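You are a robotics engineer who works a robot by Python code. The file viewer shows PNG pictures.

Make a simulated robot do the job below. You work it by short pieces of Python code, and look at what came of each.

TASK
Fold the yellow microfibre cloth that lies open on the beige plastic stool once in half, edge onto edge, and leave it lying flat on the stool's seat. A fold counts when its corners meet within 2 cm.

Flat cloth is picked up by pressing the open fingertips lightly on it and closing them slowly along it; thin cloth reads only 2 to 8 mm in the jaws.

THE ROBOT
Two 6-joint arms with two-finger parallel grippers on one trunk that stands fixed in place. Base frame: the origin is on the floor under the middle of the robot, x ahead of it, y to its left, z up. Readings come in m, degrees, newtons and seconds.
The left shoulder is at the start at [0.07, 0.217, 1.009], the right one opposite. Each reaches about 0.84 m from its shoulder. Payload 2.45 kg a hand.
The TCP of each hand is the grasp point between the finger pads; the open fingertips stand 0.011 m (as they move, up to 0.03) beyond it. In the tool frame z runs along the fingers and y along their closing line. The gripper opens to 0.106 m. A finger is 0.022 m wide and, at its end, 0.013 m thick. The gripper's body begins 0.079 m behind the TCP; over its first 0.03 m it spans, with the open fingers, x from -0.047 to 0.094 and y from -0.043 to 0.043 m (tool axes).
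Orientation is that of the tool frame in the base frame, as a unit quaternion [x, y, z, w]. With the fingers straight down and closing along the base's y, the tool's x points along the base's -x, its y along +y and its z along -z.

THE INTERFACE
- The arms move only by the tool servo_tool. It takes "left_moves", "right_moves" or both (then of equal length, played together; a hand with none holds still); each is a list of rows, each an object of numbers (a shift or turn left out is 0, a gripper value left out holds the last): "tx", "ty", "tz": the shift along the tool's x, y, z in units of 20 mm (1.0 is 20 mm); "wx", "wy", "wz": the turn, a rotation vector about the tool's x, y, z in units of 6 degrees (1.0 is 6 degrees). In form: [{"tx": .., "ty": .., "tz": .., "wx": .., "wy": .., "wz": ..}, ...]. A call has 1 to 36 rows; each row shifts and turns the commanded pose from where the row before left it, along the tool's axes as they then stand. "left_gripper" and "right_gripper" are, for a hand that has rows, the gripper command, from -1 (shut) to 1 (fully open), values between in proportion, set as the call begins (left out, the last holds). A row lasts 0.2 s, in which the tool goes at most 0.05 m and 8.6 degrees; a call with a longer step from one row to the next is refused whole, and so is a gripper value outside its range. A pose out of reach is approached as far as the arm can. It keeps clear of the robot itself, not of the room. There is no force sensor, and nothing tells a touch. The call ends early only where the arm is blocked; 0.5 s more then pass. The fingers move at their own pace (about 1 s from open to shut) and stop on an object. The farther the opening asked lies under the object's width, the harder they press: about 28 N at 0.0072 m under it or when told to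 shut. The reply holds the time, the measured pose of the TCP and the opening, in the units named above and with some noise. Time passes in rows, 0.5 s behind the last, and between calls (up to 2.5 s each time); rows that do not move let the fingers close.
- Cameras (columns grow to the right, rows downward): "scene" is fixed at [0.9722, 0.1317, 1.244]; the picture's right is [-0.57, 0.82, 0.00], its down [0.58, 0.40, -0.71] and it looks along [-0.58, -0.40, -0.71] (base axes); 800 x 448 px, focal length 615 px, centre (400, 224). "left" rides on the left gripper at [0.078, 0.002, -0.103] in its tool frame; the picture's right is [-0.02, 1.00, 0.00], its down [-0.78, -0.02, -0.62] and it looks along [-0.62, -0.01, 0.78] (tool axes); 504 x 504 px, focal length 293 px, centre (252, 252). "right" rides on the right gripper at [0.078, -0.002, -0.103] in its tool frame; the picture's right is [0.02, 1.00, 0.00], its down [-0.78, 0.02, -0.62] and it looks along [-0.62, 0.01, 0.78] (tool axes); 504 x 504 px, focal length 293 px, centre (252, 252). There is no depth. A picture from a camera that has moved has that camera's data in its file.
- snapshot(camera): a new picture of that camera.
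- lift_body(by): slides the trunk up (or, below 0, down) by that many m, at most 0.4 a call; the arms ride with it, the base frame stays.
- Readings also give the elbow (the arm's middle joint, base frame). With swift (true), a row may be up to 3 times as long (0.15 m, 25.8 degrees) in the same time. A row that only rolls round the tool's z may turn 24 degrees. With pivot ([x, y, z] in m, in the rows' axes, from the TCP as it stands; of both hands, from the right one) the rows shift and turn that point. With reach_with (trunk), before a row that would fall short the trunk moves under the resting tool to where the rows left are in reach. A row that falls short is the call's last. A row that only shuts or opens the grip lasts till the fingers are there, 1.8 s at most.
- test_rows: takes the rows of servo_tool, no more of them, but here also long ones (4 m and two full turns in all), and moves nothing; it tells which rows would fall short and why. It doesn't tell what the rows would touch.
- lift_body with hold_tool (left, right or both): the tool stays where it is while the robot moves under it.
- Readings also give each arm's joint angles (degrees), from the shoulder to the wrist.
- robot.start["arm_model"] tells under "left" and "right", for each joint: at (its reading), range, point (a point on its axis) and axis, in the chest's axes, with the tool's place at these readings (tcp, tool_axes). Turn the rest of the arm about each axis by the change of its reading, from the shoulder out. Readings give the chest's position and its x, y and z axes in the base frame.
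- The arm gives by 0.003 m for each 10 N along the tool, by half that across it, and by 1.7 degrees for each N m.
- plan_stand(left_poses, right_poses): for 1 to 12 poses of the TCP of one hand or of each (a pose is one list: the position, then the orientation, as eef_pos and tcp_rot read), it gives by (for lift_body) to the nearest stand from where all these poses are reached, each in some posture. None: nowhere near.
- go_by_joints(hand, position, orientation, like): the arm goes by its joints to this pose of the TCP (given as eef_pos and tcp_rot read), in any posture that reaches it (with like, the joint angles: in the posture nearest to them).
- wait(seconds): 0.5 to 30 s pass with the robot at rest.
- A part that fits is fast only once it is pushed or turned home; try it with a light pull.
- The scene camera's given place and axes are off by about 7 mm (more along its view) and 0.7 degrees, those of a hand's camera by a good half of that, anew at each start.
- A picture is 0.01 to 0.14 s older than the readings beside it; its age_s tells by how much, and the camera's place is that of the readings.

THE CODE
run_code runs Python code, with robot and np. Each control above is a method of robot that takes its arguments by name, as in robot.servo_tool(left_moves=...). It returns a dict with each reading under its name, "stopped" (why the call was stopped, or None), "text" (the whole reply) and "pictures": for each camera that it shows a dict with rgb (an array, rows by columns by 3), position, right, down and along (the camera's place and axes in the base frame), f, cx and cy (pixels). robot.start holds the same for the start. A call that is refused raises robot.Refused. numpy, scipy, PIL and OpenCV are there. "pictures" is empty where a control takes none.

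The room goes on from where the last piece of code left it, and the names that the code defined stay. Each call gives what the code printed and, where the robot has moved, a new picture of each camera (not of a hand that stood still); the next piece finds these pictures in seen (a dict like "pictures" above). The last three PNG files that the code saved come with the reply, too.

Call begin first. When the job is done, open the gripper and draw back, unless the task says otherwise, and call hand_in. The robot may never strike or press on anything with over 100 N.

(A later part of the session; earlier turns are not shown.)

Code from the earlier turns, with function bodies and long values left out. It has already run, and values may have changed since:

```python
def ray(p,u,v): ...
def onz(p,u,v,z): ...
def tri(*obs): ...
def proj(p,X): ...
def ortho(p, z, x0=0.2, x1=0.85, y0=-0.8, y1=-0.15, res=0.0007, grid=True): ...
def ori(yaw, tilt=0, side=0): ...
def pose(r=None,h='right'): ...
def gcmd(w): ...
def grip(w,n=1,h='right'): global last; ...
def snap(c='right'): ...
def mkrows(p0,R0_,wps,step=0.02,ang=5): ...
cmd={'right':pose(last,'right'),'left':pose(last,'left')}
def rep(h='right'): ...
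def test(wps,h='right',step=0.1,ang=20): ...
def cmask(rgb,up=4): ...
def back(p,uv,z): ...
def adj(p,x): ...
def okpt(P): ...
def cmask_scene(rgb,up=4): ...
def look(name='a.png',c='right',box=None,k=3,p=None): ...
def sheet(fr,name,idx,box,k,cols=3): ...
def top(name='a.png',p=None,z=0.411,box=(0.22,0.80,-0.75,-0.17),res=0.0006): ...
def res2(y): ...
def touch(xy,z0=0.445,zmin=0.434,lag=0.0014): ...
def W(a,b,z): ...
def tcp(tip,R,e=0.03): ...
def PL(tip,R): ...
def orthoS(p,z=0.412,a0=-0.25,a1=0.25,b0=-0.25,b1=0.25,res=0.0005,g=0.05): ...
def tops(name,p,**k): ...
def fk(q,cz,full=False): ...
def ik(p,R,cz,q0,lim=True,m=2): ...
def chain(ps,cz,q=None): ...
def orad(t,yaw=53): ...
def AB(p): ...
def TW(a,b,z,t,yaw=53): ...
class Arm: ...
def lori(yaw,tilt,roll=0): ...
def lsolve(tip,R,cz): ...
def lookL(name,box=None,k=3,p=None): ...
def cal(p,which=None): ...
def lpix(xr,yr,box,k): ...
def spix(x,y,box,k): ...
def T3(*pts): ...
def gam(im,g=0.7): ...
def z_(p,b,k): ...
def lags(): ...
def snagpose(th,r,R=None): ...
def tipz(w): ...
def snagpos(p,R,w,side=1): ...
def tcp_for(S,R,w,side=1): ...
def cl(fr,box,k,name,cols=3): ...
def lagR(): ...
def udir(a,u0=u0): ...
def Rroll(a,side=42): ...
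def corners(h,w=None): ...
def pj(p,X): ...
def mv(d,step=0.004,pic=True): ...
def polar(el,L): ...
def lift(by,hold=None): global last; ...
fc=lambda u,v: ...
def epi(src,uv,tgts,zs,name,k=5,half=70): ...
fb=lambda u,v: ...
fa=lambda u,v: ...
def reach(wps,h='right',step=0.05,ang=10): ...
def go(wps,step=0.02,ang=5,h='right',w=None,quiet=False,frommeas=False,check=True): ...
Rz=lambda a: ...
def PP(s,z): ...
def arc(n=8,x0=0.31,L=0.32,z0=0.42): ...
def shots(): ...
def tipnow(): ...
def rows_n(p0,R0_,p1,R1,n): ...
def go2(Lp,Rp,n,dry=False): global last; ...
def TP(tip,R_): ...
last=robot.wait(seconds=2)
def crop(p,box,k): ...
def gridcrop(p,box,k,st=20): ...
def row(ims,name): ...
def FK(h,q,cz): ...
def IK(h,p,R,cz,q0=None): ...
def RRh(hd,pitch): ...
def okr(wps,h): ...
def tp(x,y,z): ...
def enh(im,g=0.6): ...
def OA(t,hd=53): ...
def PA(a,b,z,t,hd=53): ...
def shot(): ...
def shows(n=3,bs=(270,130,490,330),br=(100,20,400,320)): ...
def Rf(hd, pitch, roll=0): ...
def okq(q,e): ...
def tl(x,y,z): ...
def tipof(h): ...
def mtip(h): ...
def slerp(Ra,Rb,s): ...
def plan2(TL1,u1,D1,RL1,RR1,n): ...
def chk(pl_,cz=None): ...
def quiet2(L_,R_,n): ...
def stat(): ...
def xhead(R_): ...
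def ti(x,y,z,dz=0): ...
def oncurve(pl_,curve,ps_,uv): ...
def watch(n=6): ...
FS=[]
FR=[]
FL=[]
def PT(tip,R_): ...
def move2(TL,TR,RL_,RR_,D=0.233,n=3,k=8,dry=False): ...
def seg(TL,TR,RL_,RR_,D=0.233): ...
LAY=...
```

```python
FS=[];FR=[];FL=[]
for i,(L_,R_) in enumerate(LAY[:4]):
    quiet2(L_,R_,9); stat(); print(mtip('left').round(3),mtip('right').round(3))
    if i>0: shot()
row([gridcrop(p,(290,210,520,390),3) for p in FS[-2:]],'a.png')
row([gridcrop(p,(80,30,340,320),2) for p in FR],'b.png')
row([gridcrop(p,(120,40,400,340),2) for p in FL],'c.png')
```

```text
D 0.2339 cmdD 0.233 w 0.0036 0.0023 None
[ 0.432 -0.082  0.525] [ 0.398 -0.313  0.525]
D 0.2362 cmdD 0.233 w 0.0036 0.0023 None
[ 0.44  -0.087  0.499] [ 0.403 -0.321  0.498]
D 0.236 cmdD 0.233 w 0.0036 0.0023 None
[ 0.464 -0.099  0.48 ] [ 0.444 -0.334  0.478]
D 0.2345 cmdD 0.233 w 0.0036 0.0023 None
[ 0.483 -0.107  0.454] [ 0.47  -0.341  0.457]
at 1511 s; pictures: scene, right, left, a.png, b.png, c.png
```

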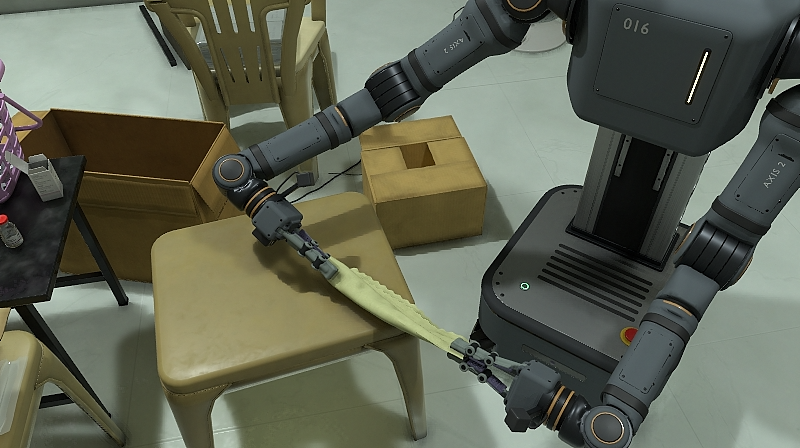

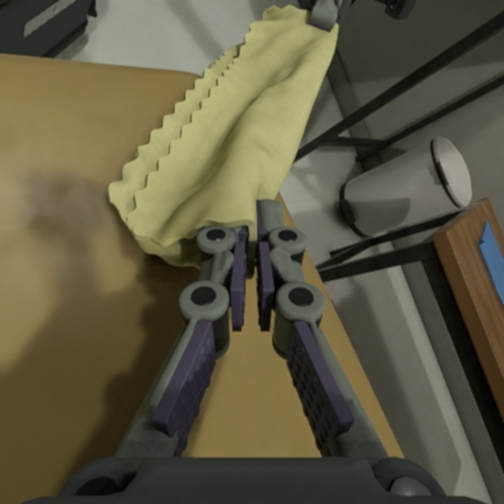

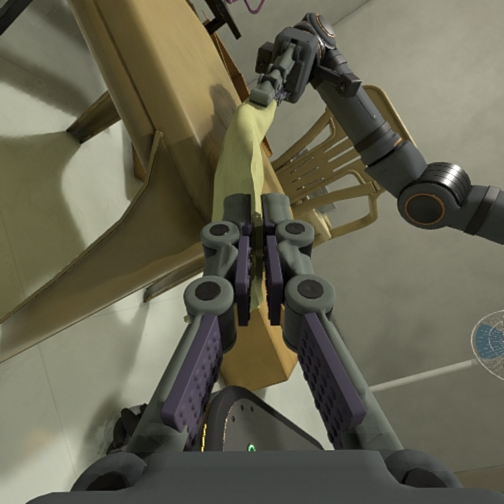

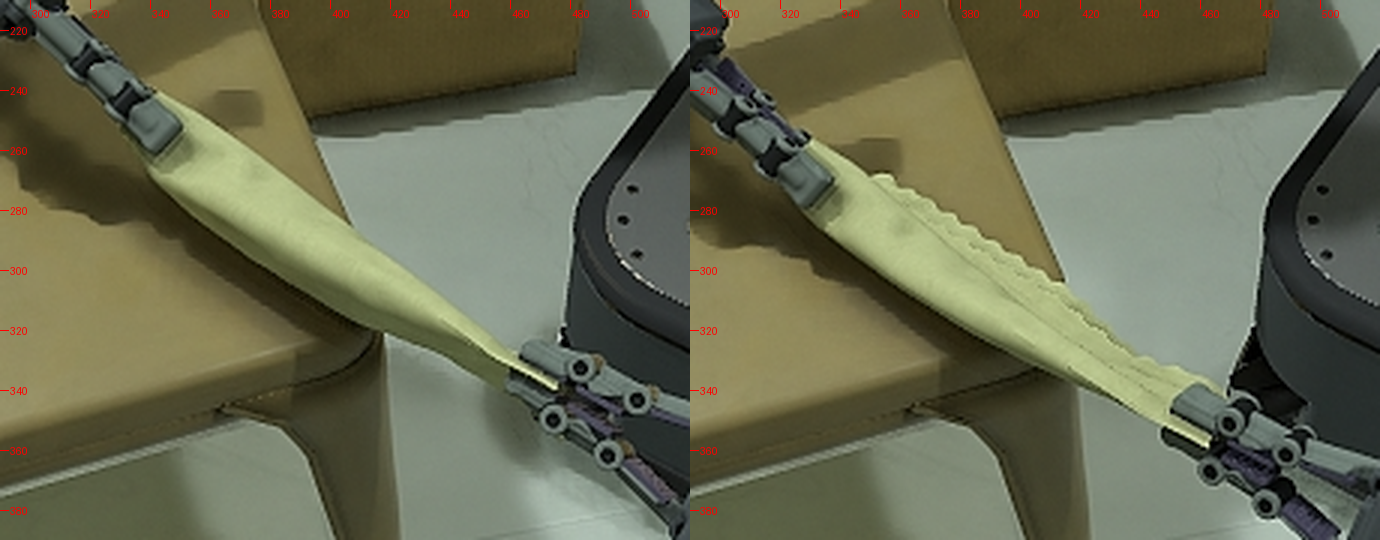

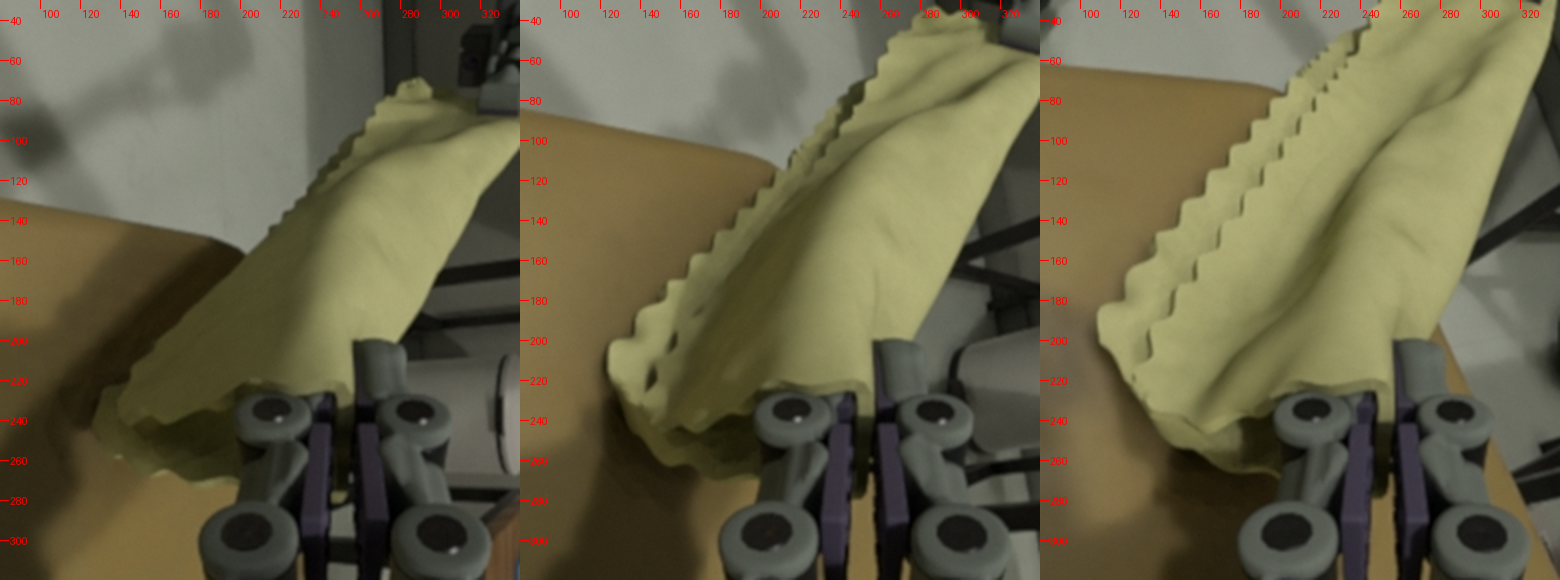

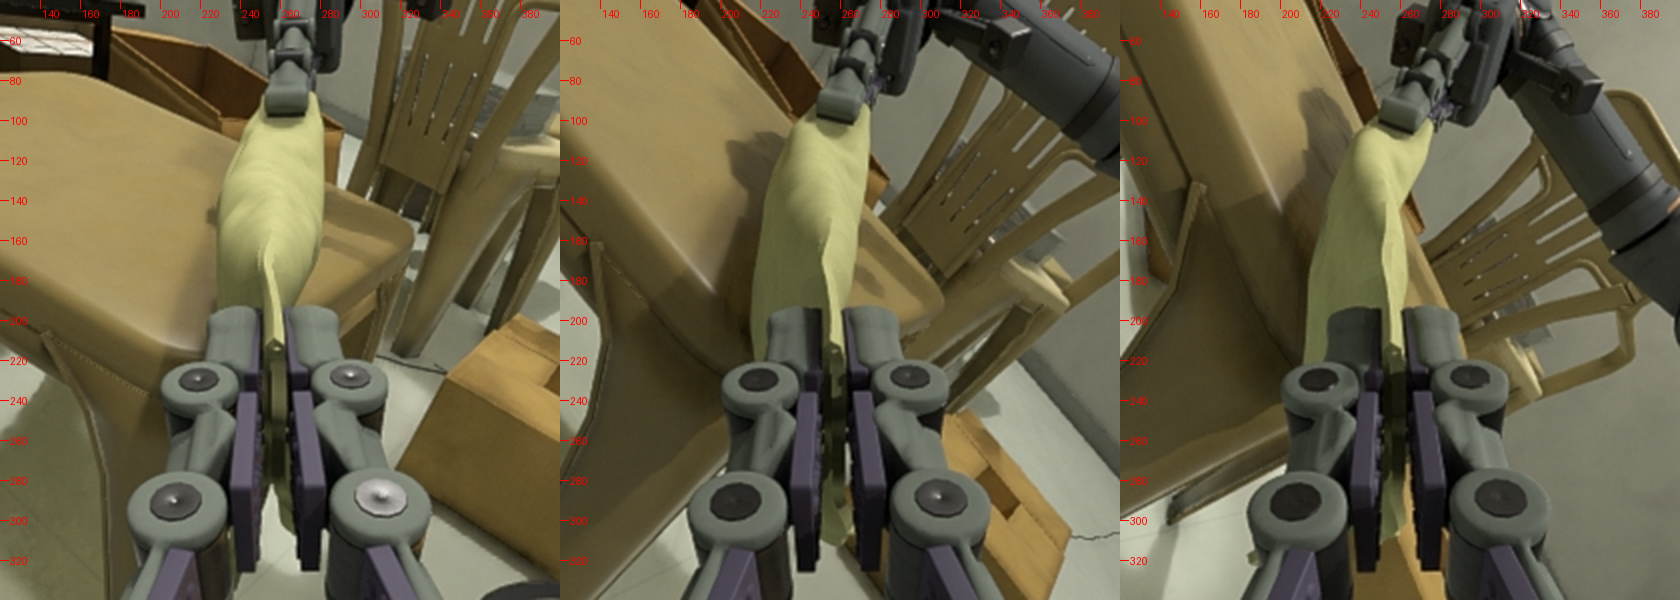

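```python
c=cal(FR[-1],'right')
print('K1',onz(c,110,187,0.413),'K2',onz(c,129,229,0.418))
S_=seg([0.497,-0.112,0.428],[0.492,-0.345,0.432],Rf(-91,0,-78),Rf(87,26,-52)); chk([S_])
quiet2(*S_,10); stat(); print(mtip('left').round(3),mtip('right').round(3)); shot()
row([gridcrop(FS[-1],(280,220,520,400),3),gridcrop(FR[-1],(70,0,370,320),3,10)],'a.png')
```

```text
K1 [ 0.4158 -0.3429  0.413 ] K2 [ 0.4322 -0.3601  0.418 ]
True [ 24.  -9.   0.  44.  84. -85. 146.] True [  36.   36.    0.   29.   85. -108.    9.]
D 0.2346 cmdD 0.233 w 0.0036 0.0023 None
[ 0.496 -0.113  0.432] [ 0.491 -0.348  0.438]
at 1513 s; pictures: scene, right, left, a.png
```

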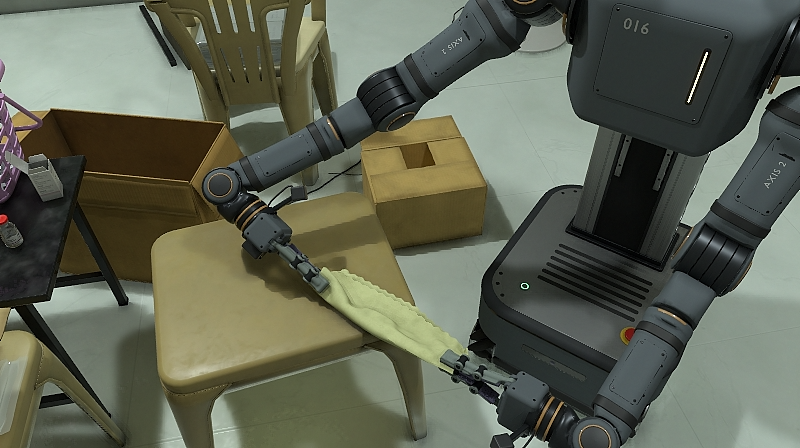

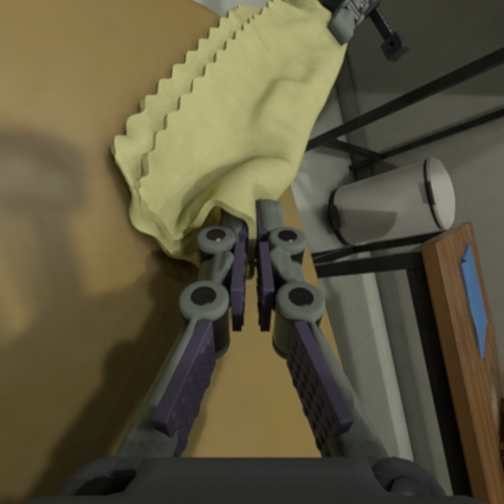

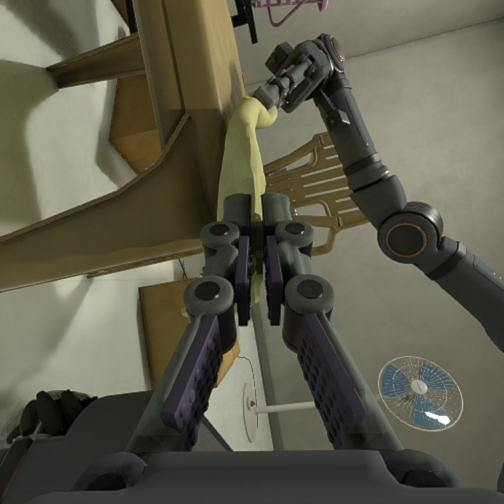

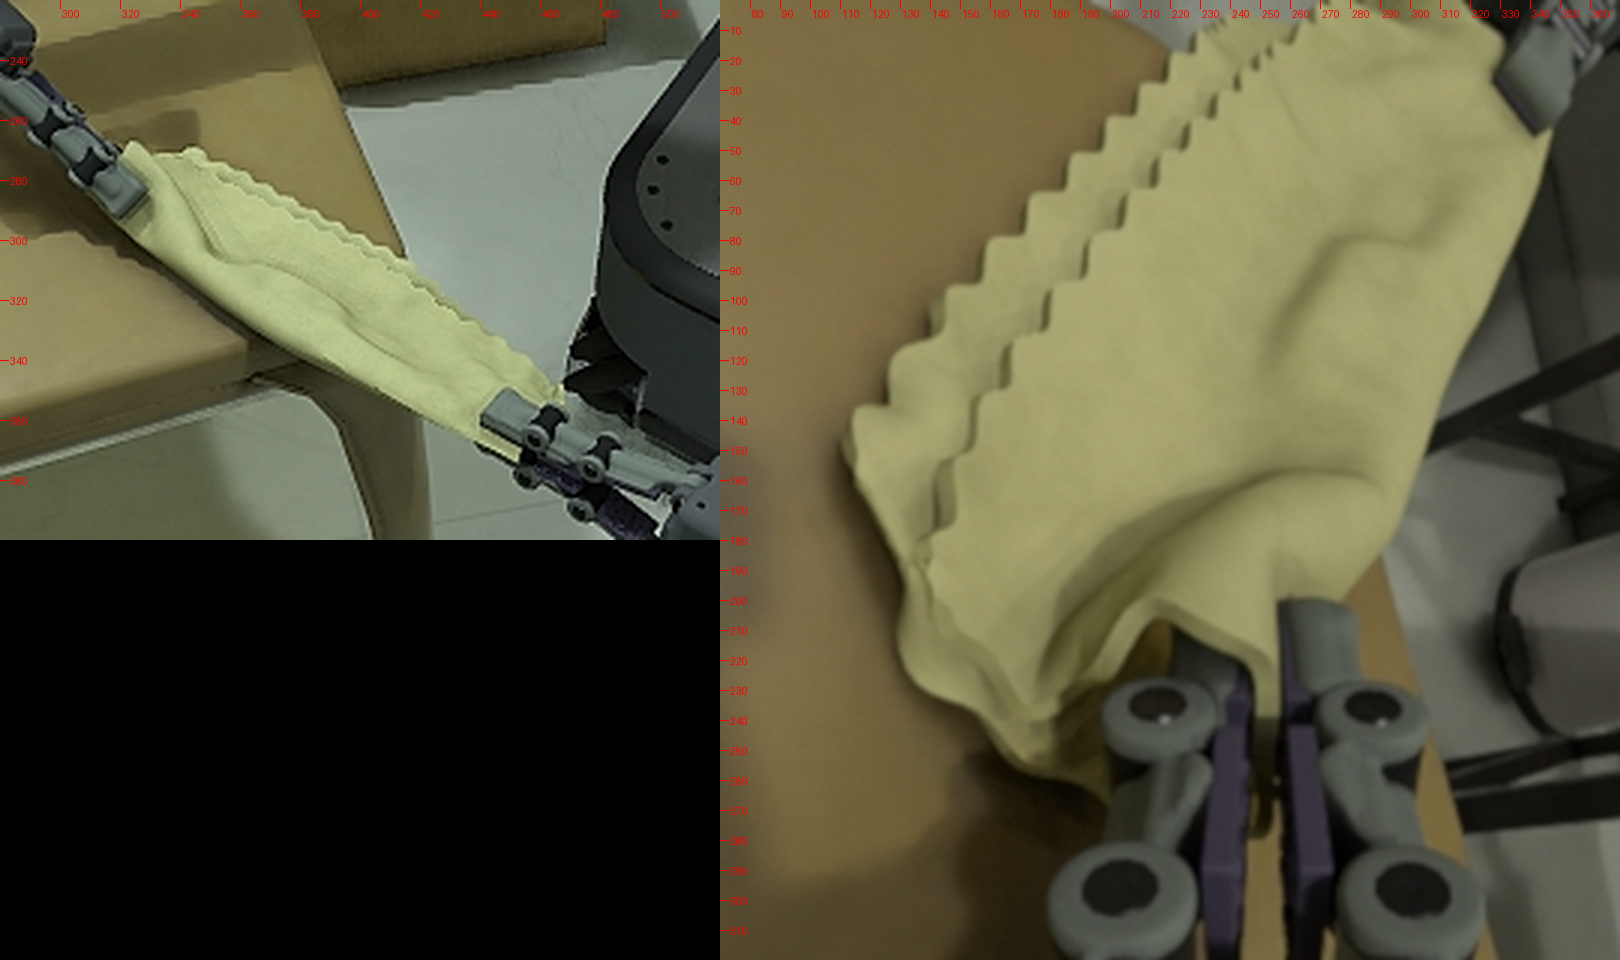

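```python
def mk(rolls,pits=(19,20,22,23,24)):
    return [seg([0.435,-0.08,0.52],[0.40,-0.31,0.52],Rf(-97,2,-8),Rf(82,pits[0],rolls[0])),
     seg([0.44,-0.087,0.495],[0.405,-0.317,0.492],Rf(-97,2,-15),Rf(82,pits[1],rolls[1])),
     seg([0.465,-0.098,0.475],[0.445,-0.33,0.473],Rf(-95,1,-40),Rf(84,pits[2],rolls[2])),
     seg([0.483,-0.106,0.45],[0.473,-0.339,0.452],Rf(-92,0,-60),Rf(86,pits[3],rolls[3])),
     seg([0.495,-0.112,0.428],[0.488,-0.345,0.436],Rf(-91,0,-78),Rf(86,pits[4],rolls[4]))]
LAY=mk([-118,-112,-95,-72,-45]); chk(LAY)
up1=seg([0.485,-0.10,0.47],[0.478,-0.333,0.475],Rf(-92,0,-50),Rf(86,22,-75))
up2=seg([0.46,-0.085,0.53],[0.44,-0.317,0.53],Rf(-95,2,-15),Rf(84,16,-105))
chk([up1,up2])
quiet2(*up1,9); quiet2(*up2,10); quiet2(*LAY[0],8); stat()
robot.wait(seconds=2); FS=[];FR=[];FL=[]; shot()
row([gridcrop(FS[-1],(300,190,540,380),3),gridcrop(FR[-1],(70,20,340,340),3,10)],'a.png')
```

```text
True [  8.  -8.   0.  84.  80. -96. 100.] True [-15.  65.   0.  84. 139. -82. -43.]
True [ 10.  -9.   0.  77.  79. -95. 102.] True [ -9.  58.   0.  79. 130. -87. -37.]
True [ 15.  -9.   0.  67.  80. -91. 122.] True [  9.  47.   0.  63. 113. -99. -19.]
True [ 18.  -9.   0.  56.  82. -87. 135.] True [  24.   40.    0.   45.   98. -106.   -3.]
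True [ 23.  -9.   0.  45.  83. -85. 146.] True [  33.   37.    0.   31.   89. -108.   17.]
True [ 17.  -9.   0.  62.  82. -88. 129.] True [  23.   41.    0.   50.  102. -106.   -1.]
True [ 12.  -9.   0.  81.  80. -94. 108.] True [  4.  52.   0.  72. 126. -96. -24.]
D 0.2339 cmdD 0.233 w 0.0036 0.0023 None
at 1523 s; pictures: scene, right, left, a.png
```

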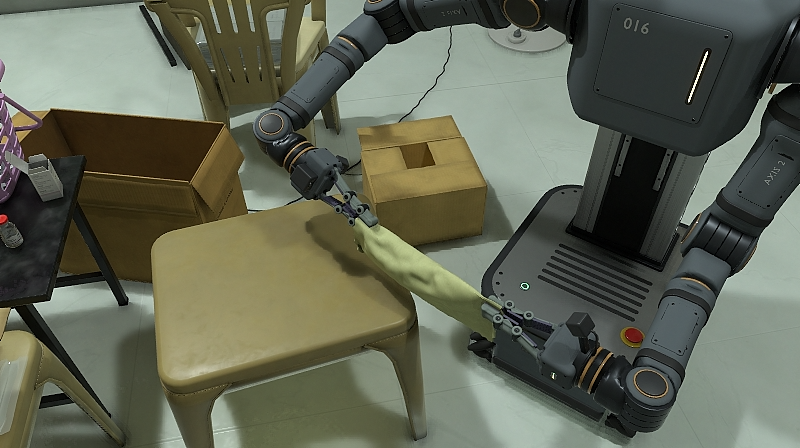

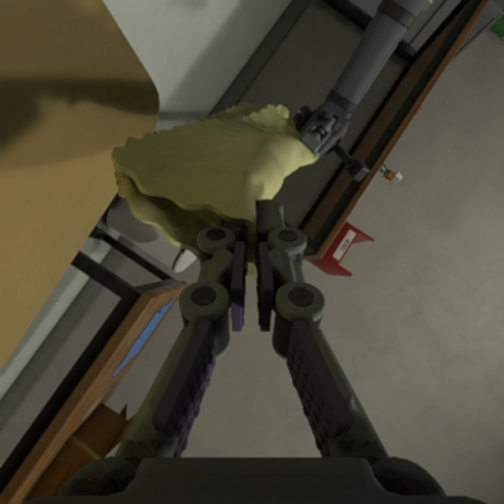

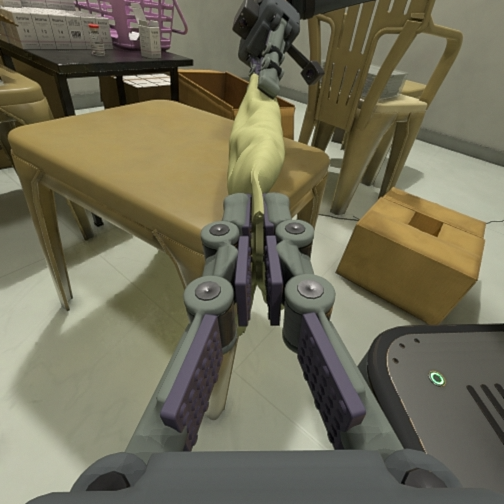

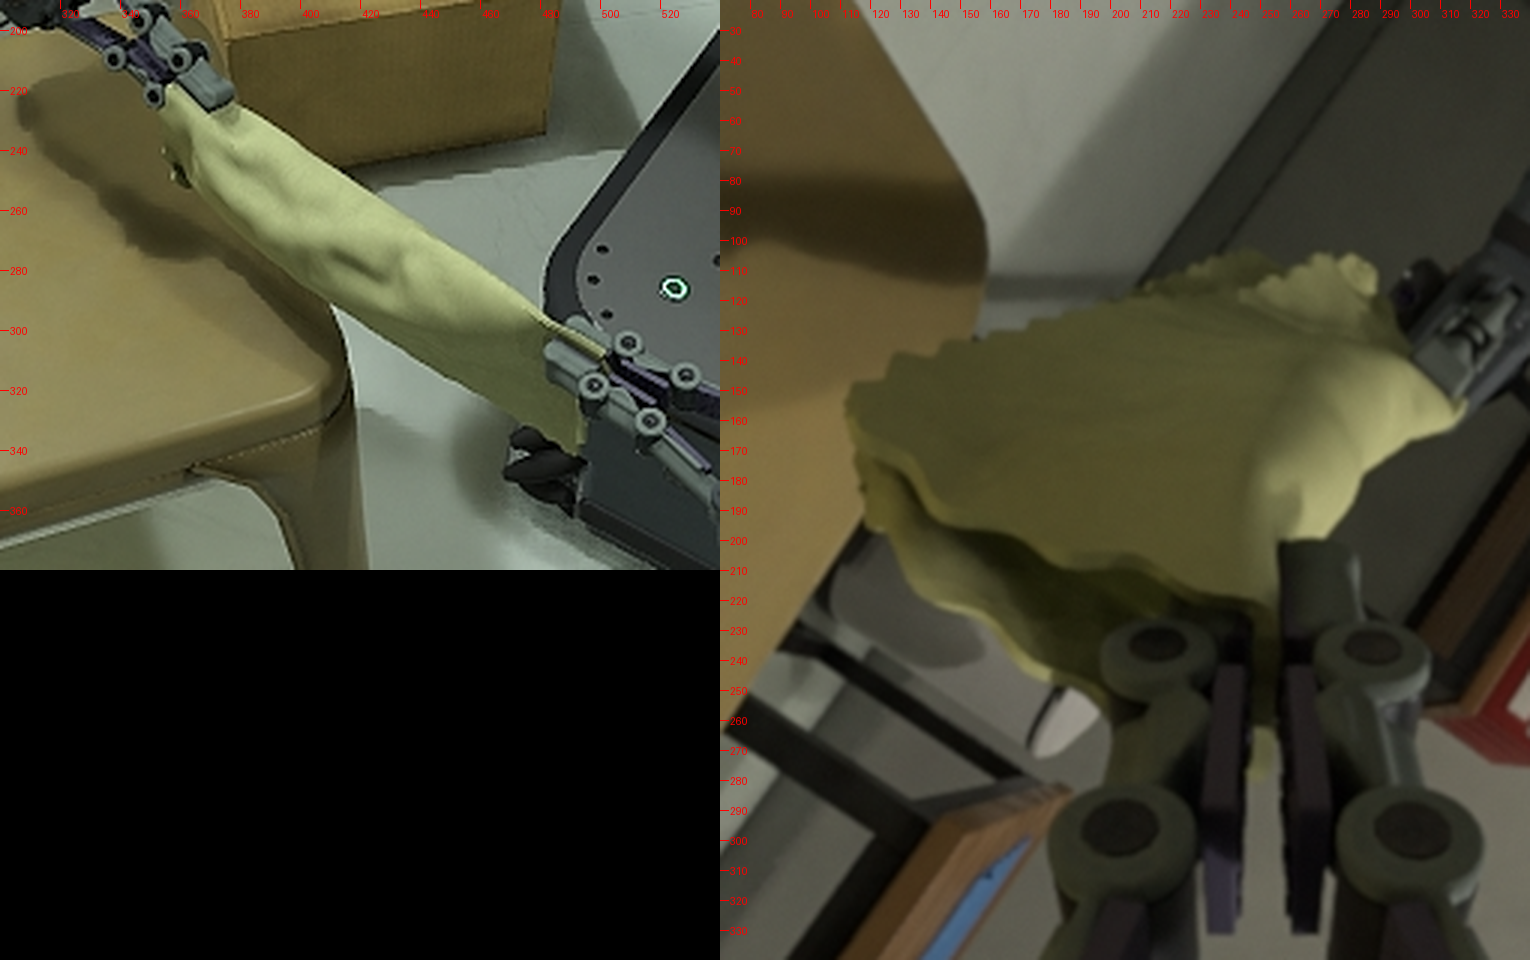

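```python
FS=[];FR=[];FL=[]
for i,(L_,R_) in enumerate(LAY[1:]):
    quiet2(L_,R_,9); stat()
    if i>0: shot()
row([gridcrop(p,(290,210,520,390),3) for p in FS[-2:]],'a.png')
row([gridcrop(p,(80,0,350,300),2) for p in FR],'b.png')
```

```text
D 0.2337 cmdD 0.233 w 0.0036 0.0023 None
D 0.2331 cmdD 0.233 w 0.0036 0.0023 None
D 0.232 cmdD 0.233 w 0.0036 0.0023 None
D 0.2346 cmdD 0.233 w 0.0036 0.0023 None
at 1533 s; pictures: scene, right, left, a.png, b.png
```

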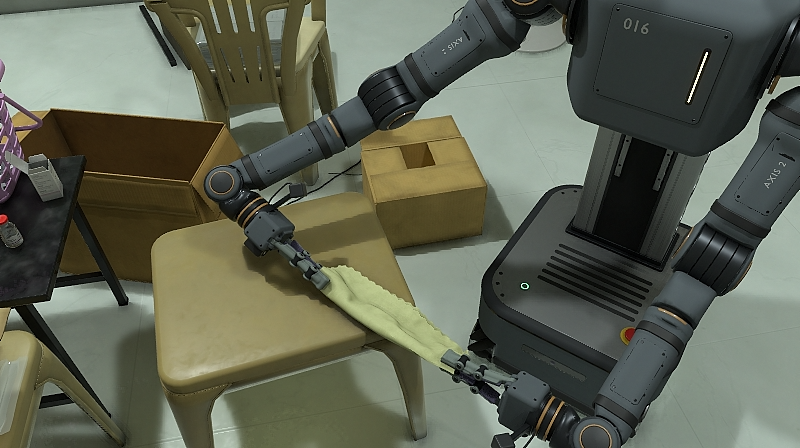

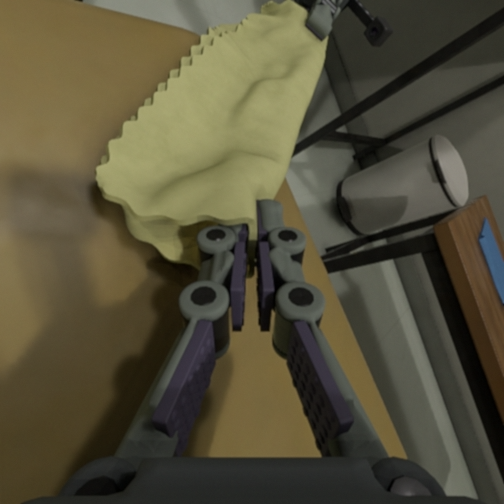

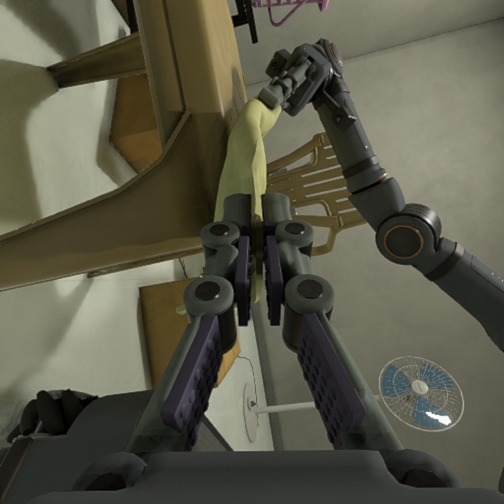

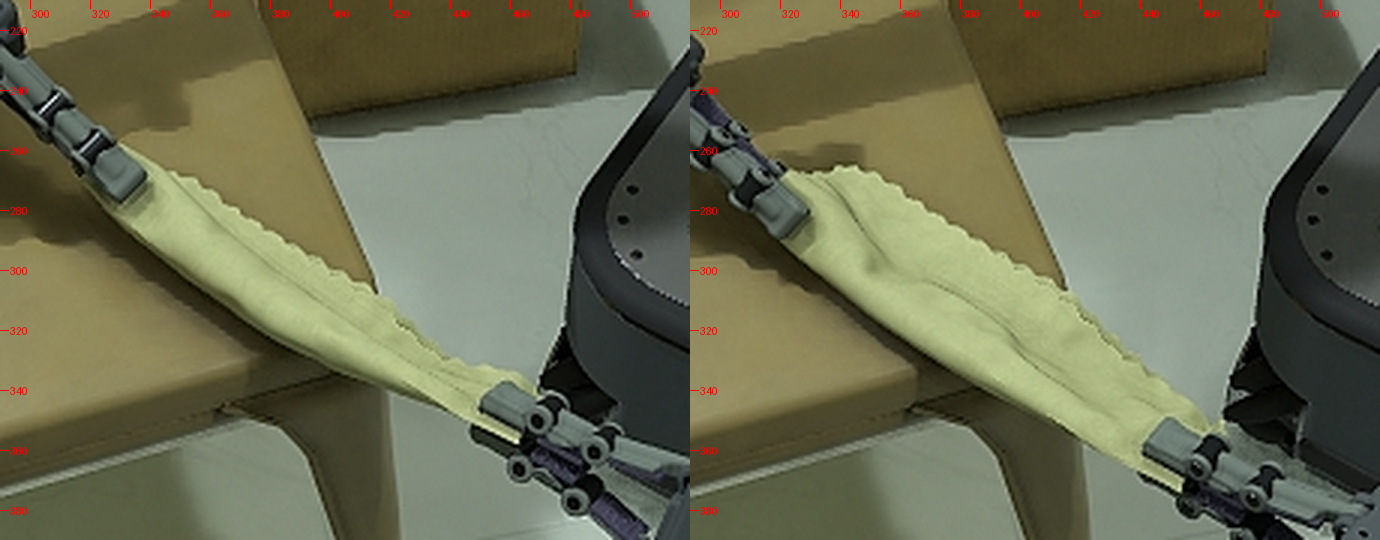

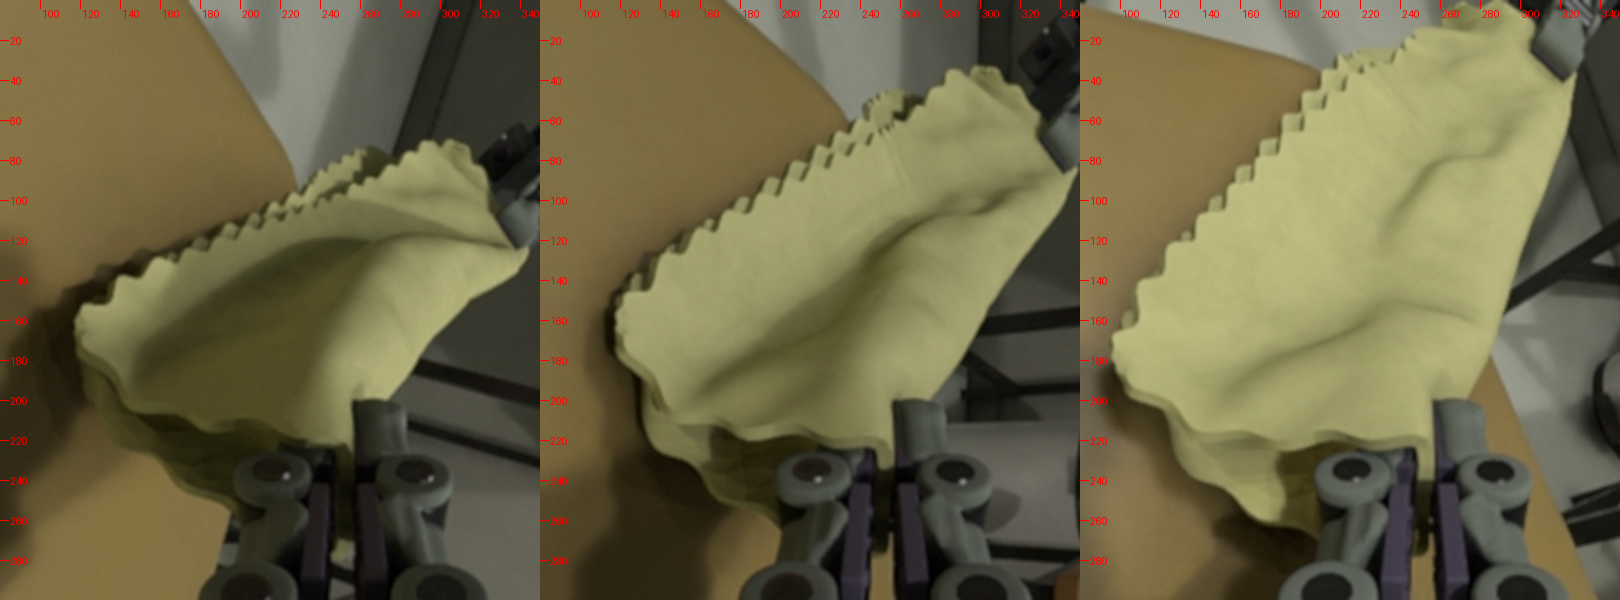

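```python
for czz in [0.76,0.80,0.83]:
  for tip in [(0.48,-0.45),(0.47,-0.50),(0.46,-0.54),(0.44,-0.54)]:
    best=None
    for hd in range(40,90,5):
        for pit in range(15,70,5):
            Rn=Rf(hd,pit,-45); dev=np.degrees(np.arccos(Rn.apply([0,0,1])@np.array([np.cos(np.radians(82)),np.sin(np.radians(82)),0])))
            if best and dev>=best[0]: continue
            q,e,P=IK('right',*PT((*tip,0.44),Rn),czz,np.array([20,50,0,35,100,-105,20.]))
            if okq(q,e) and q[3]>18 and q[5]>-112: best=(round(dev),hd,pit,q.round(0).tolist())
    print(czz,tip,best)
```

```text
0.76 (0.48, -0.45) (19, 70, 15, [35.0, 49.0, 0.0, 22.0, 107.0, -110.0, 20.0])
0.76 (0.47, -0.5) (26, 60, 15, [32.0, 53.0, 0.0, 18.0, 114.0, -106.0, 20.0])
0.76 (0.46, -0.54) (35, 50, 15, [16.0, 58.0, 0.0, 28.0, 131.0, -97.0, 24.0])
0.76 (0.44, -0.54) (33, 60, 25, [26.0, 59.0, 0.0, 25.0, 112.0, -105.0, 22.0])
0.8 (0.48, -0.45) (26, 60, 15, [15.0, 50.0, 0.0, 37.0, 124.0, -95.0, 24.0])
0.8 (0.47, -0.5) (33, 60, 25, [23.0, 54.0, 0.0, 30.0, 111.0, -98.0, 23.0])
0.8 (0.46, -0.54) (39, 55, 30, [21.0, 57.0, 0.0, 30.0, 112.0, -95.0, 25.0])
0.8 (0.44, -0.54) (36, 55, 25, [20.0, 57.0, 0.0, 25.0, 117.0, -98.0, 20.0])
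0.83 (0.48, -0.45) (26, 60, 15, [28.0, 46.0, 0.0, 19.0, 113.0, -100.0, 15.0])
0.83 (0.47, -0.5) (35, 50, 15, [22.0, 50.0, 0.0, 19.0, 122.0, -95.0, 16.0])
0.83 (0.46, -0.54) (41, 45, 20, [17.0, 54.0, 0.0, 23.0, 126.0, -90.0, 19.0])
0.83 (0.44, -0.54) (39, 55, 30, [21.0, 56.0, 0.0, 24.0, 111.0, -95.0, 19.0])
at 1533 s; pictures: none, as the robot has not moved
```

```python
grip(0.012,2,'left')
pL,RLc=cmd['left']
Lb=(pL+RLc.apply([0,0,-0.035]),RLc)
quiet2(Lb,PT((0.486,-0.365,0.436),Rf(82,24,-45)),8)
FS=[];FR=[];FL=[]; shot()
Lb2=(pL+np.array([-0.01,0.10,0.04]),Rf(-91,5,-55))
quiet2(Lb2,PT((0.483,-0.41,0.436),Rf(74,23,-45)),10); shot()
row([gridcrop(p,(260,200,520,400),3) for p in FS[-2:]],'a.png')
row([gridcrop(p,(80,0,380,300),2) for p in FR],'b.png')
```

```text
at 1539 s; pictures: scene, right, left, a.png, b.png
```

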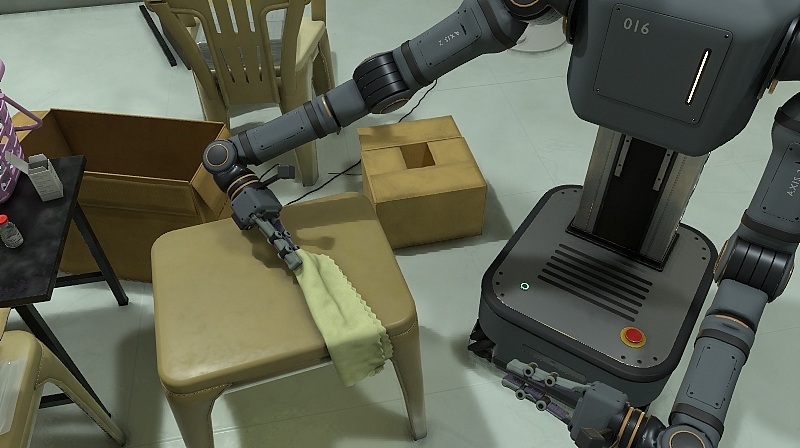

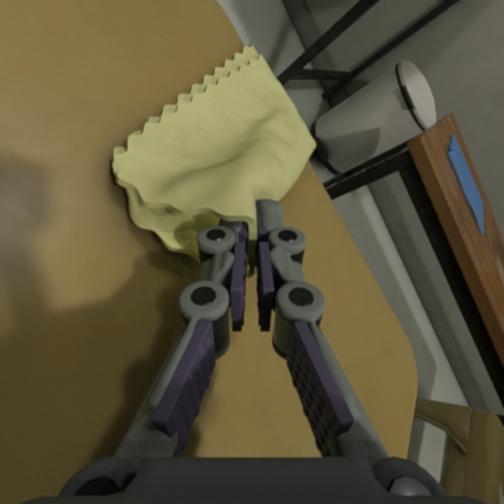

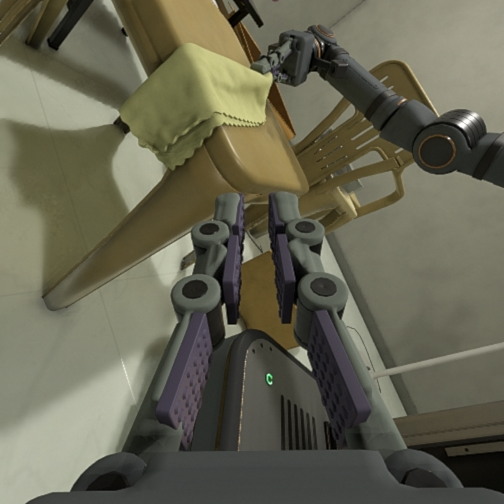

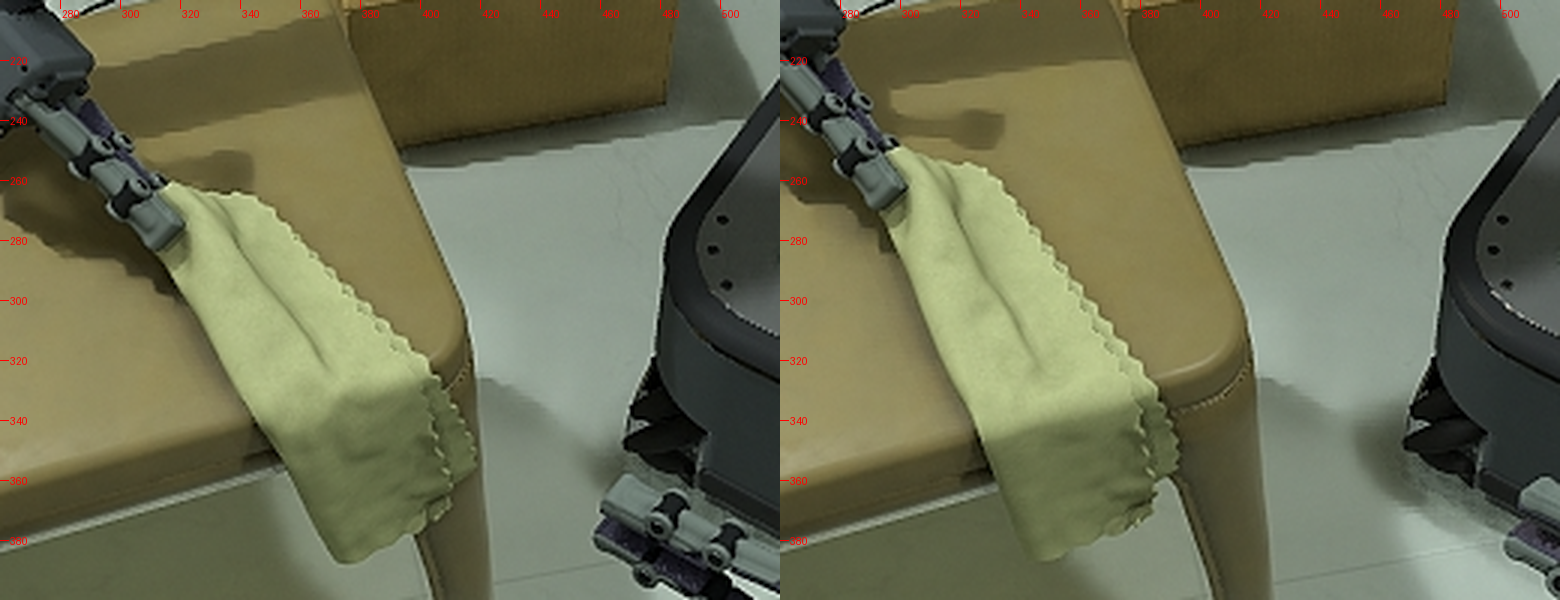

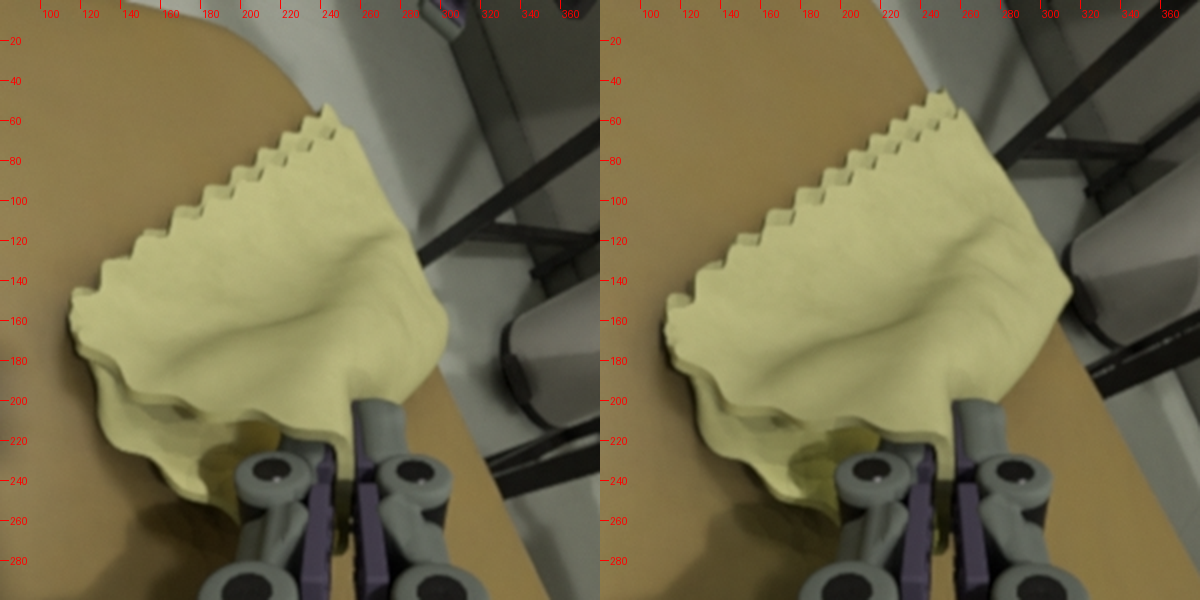

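```python
print(AB(tipof('right')))
go([(np.array([0.50,0.02,0.60]),Rf(-95,10,-10))],h='left',step=0.02,ang=6,quiet=True,w=0.06)
lift(-0.03,'right')
wp=[PT(W(-0.04,-0.02,0.436),Rf(66,22,-45)),PT(W(-0.035,-0.06,0.436),Rf(60,21,-45)),PT(W(-0.03,-0.095,0.436),Rf(57,21,-45)),PT(W(-0.03,-0.128,0.436),Rf(55,21,-45))]
qq=None
for w_ in wp:
    qq,e,P=IK('right',*w_,last['chest position'][2],qq); print(qq.round(0),round(e,4))
print(reach(wp,'right'))
FS=[];FR=[];FL=[]
for w_ in wp[:3]:
    go([w_],step=0.005,ang=1.5,quiet=True); shot()
rep('right')
row([gridcrop(p,(240,190,440,390),3) for p in FS],'a.png')
row([gridcrop(p,(80,0,380,300),2) for p in FR],'b.png')
```

```text
[-0.0447  0.0227]
lifted -0.028299999999999992 None
left pos [0.5008 0.0191 0.5739] err [ 0.8 -0.9  2.2] rot err [-0.   0.3  0.5] w 0.0596 J [20.3, 2.8, 0.0, 88.7, 84.9, -97.5, 118.2] elb [0.2019, 0.2323, 0.5372] chest 0.8034 stop None
right pos [ 0.4751 -0.4396  0.4543] err [-0.2882 -3.0546  6.5781] rot err [-0.2 -0.4  0.3] w 0.0023 J [23.2, 47.6, 0.0, 40.8, 106.8, -101.9, 25.2] elb [0.1771, -0.4374, 0.6329] chest 0.8034 stop None
[ 13.  52.   0.  43. 118. -96.  25.] 0.0
[  7.  56.   0.  42. 128. -93.  23.] 0.0
[  8.  58.   0.  35. 129. -96.  20.] 0.0
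[  12.   58.    0.   25.  126. -100.   16.] 0.0
every row is in reach
right pos [ 0.4074 -0.5399  0.4538] err [-1.2146 -3.5951  7.049 ] rot err [-0.2 -0.3  0.3] w 0.0023 J [5.2, 59.5, 0.0, 37.4, 131.5, -95.0, 20.4] elb [0.1111, -0.4721, 0.6552] chest 0.8034 stop None
at 1550 s; pictures: scene, right, left, a.png, b.png
```

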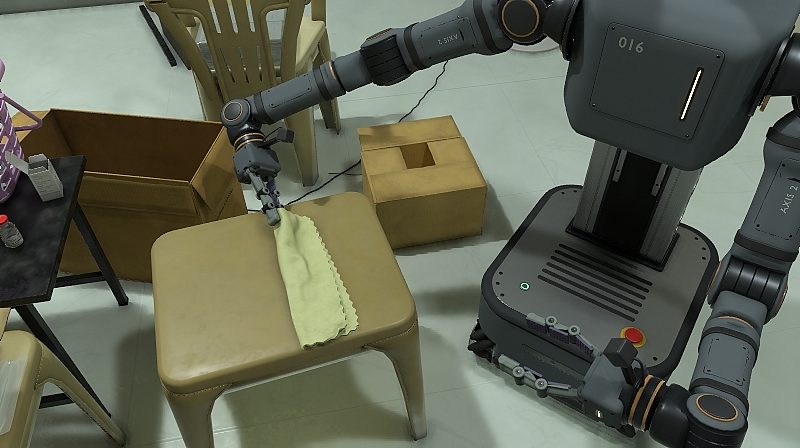

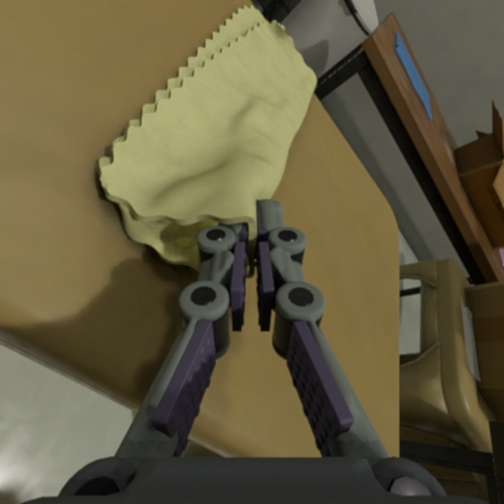

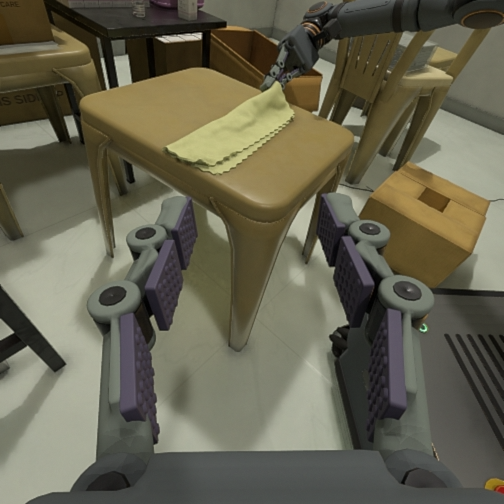

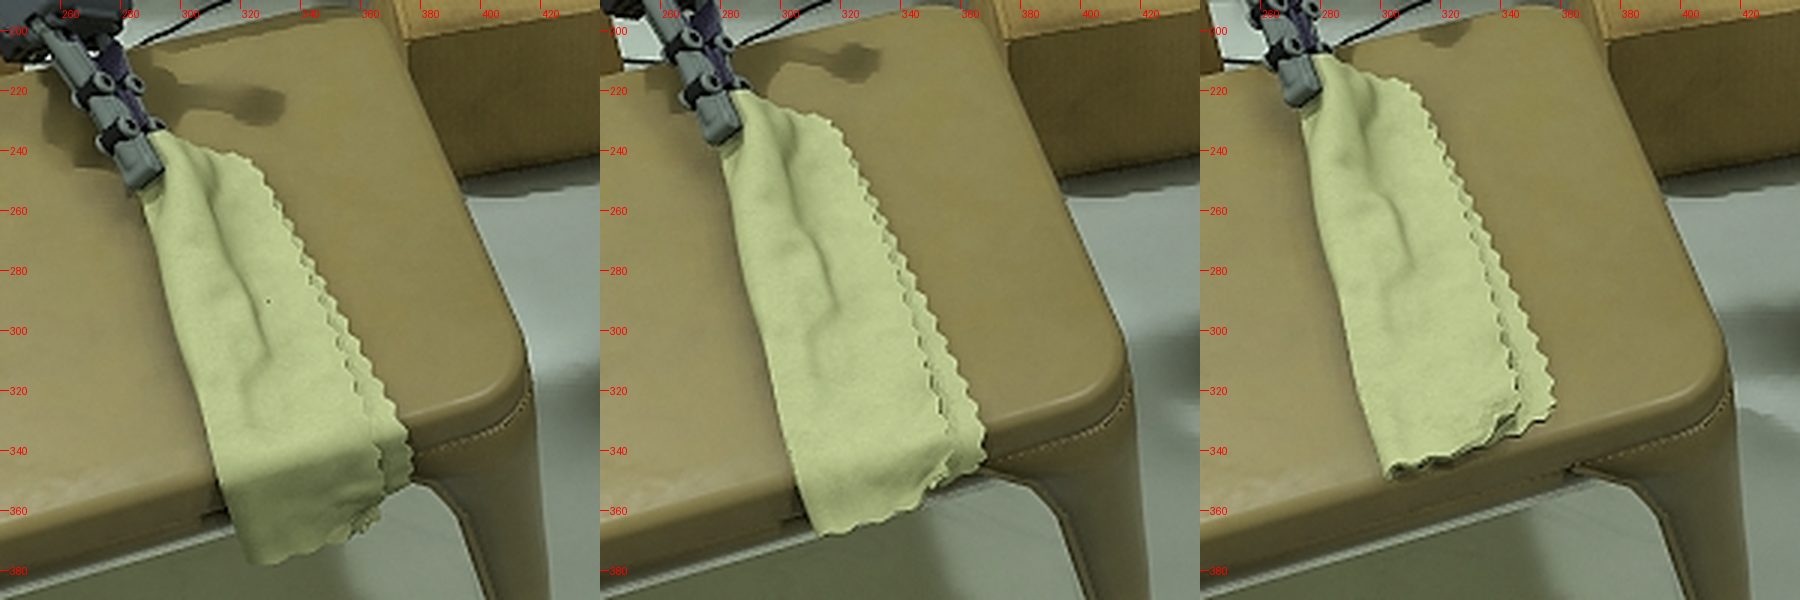

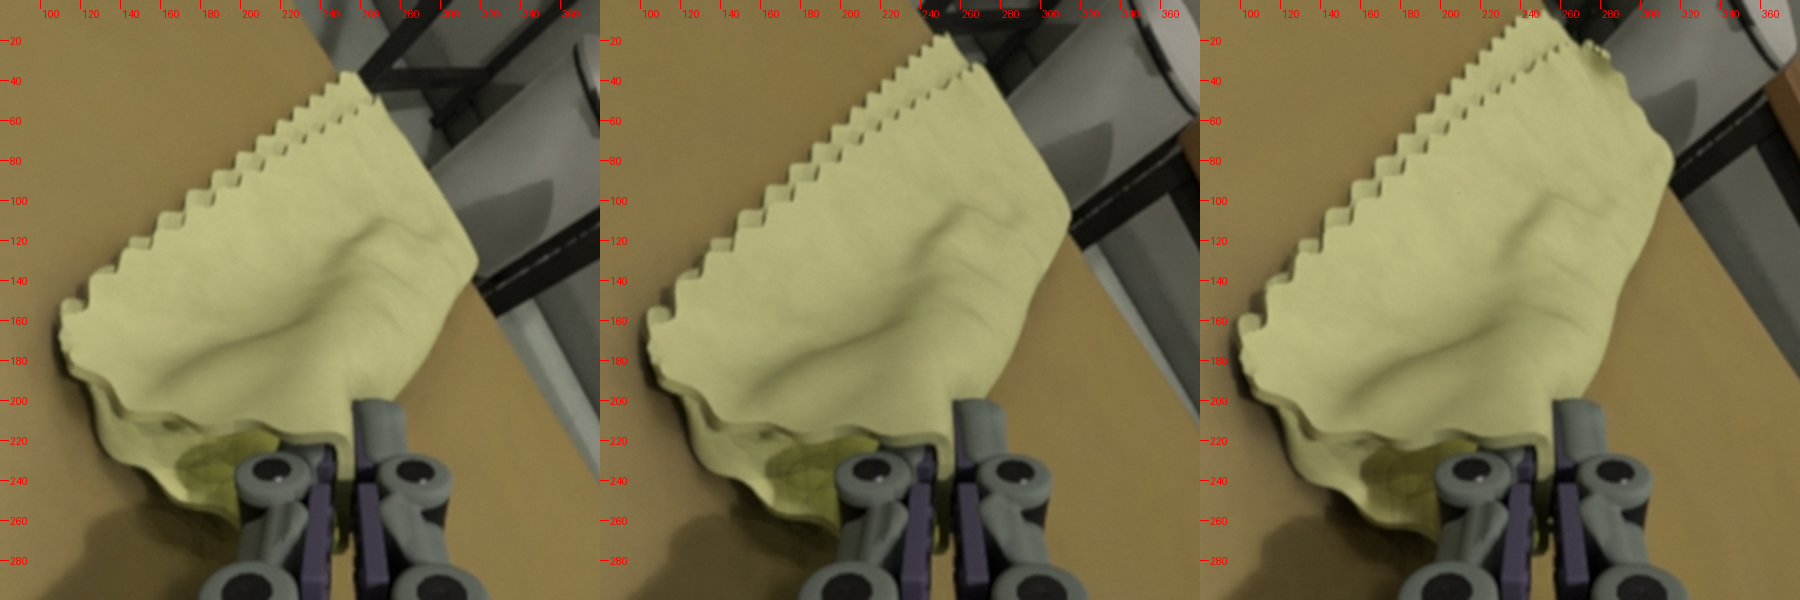

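```python
go([PT(W(-0.03,-0.12,0.434),Rf(55,21,-45))],step=0.005,ang=1.5,quiet=True)
VL=[]
for p,R_ in [((0.52,-0.075,0.50),Rf(-95,10,0)),((0.44,-0.06,0.52),Rf(-80,15,0))]:
    t=reach([(np.array(p),R_)],'left'); print(t[:120])
    if 'every' in t: go([(np.array(p),R_)],h='left',step=0.015,ang=4,quiet=True); VL.append(snap('left'))
ps=snap('scene')
row([gridcrop(p,(130,60,330,220),4,10) for p in VL],'a.png')
row([gridcrop(ps,(255,190,385,360),6,10)],'b.png')
```

```text
every row is in reach
left hand would fall short: row 1, 2 (row 1: the arm would meet the robot's body; short by 0.037 m and 7.0 degrees; the
at 1554 s; pictures: scene, right, left, a.png, b.png
```

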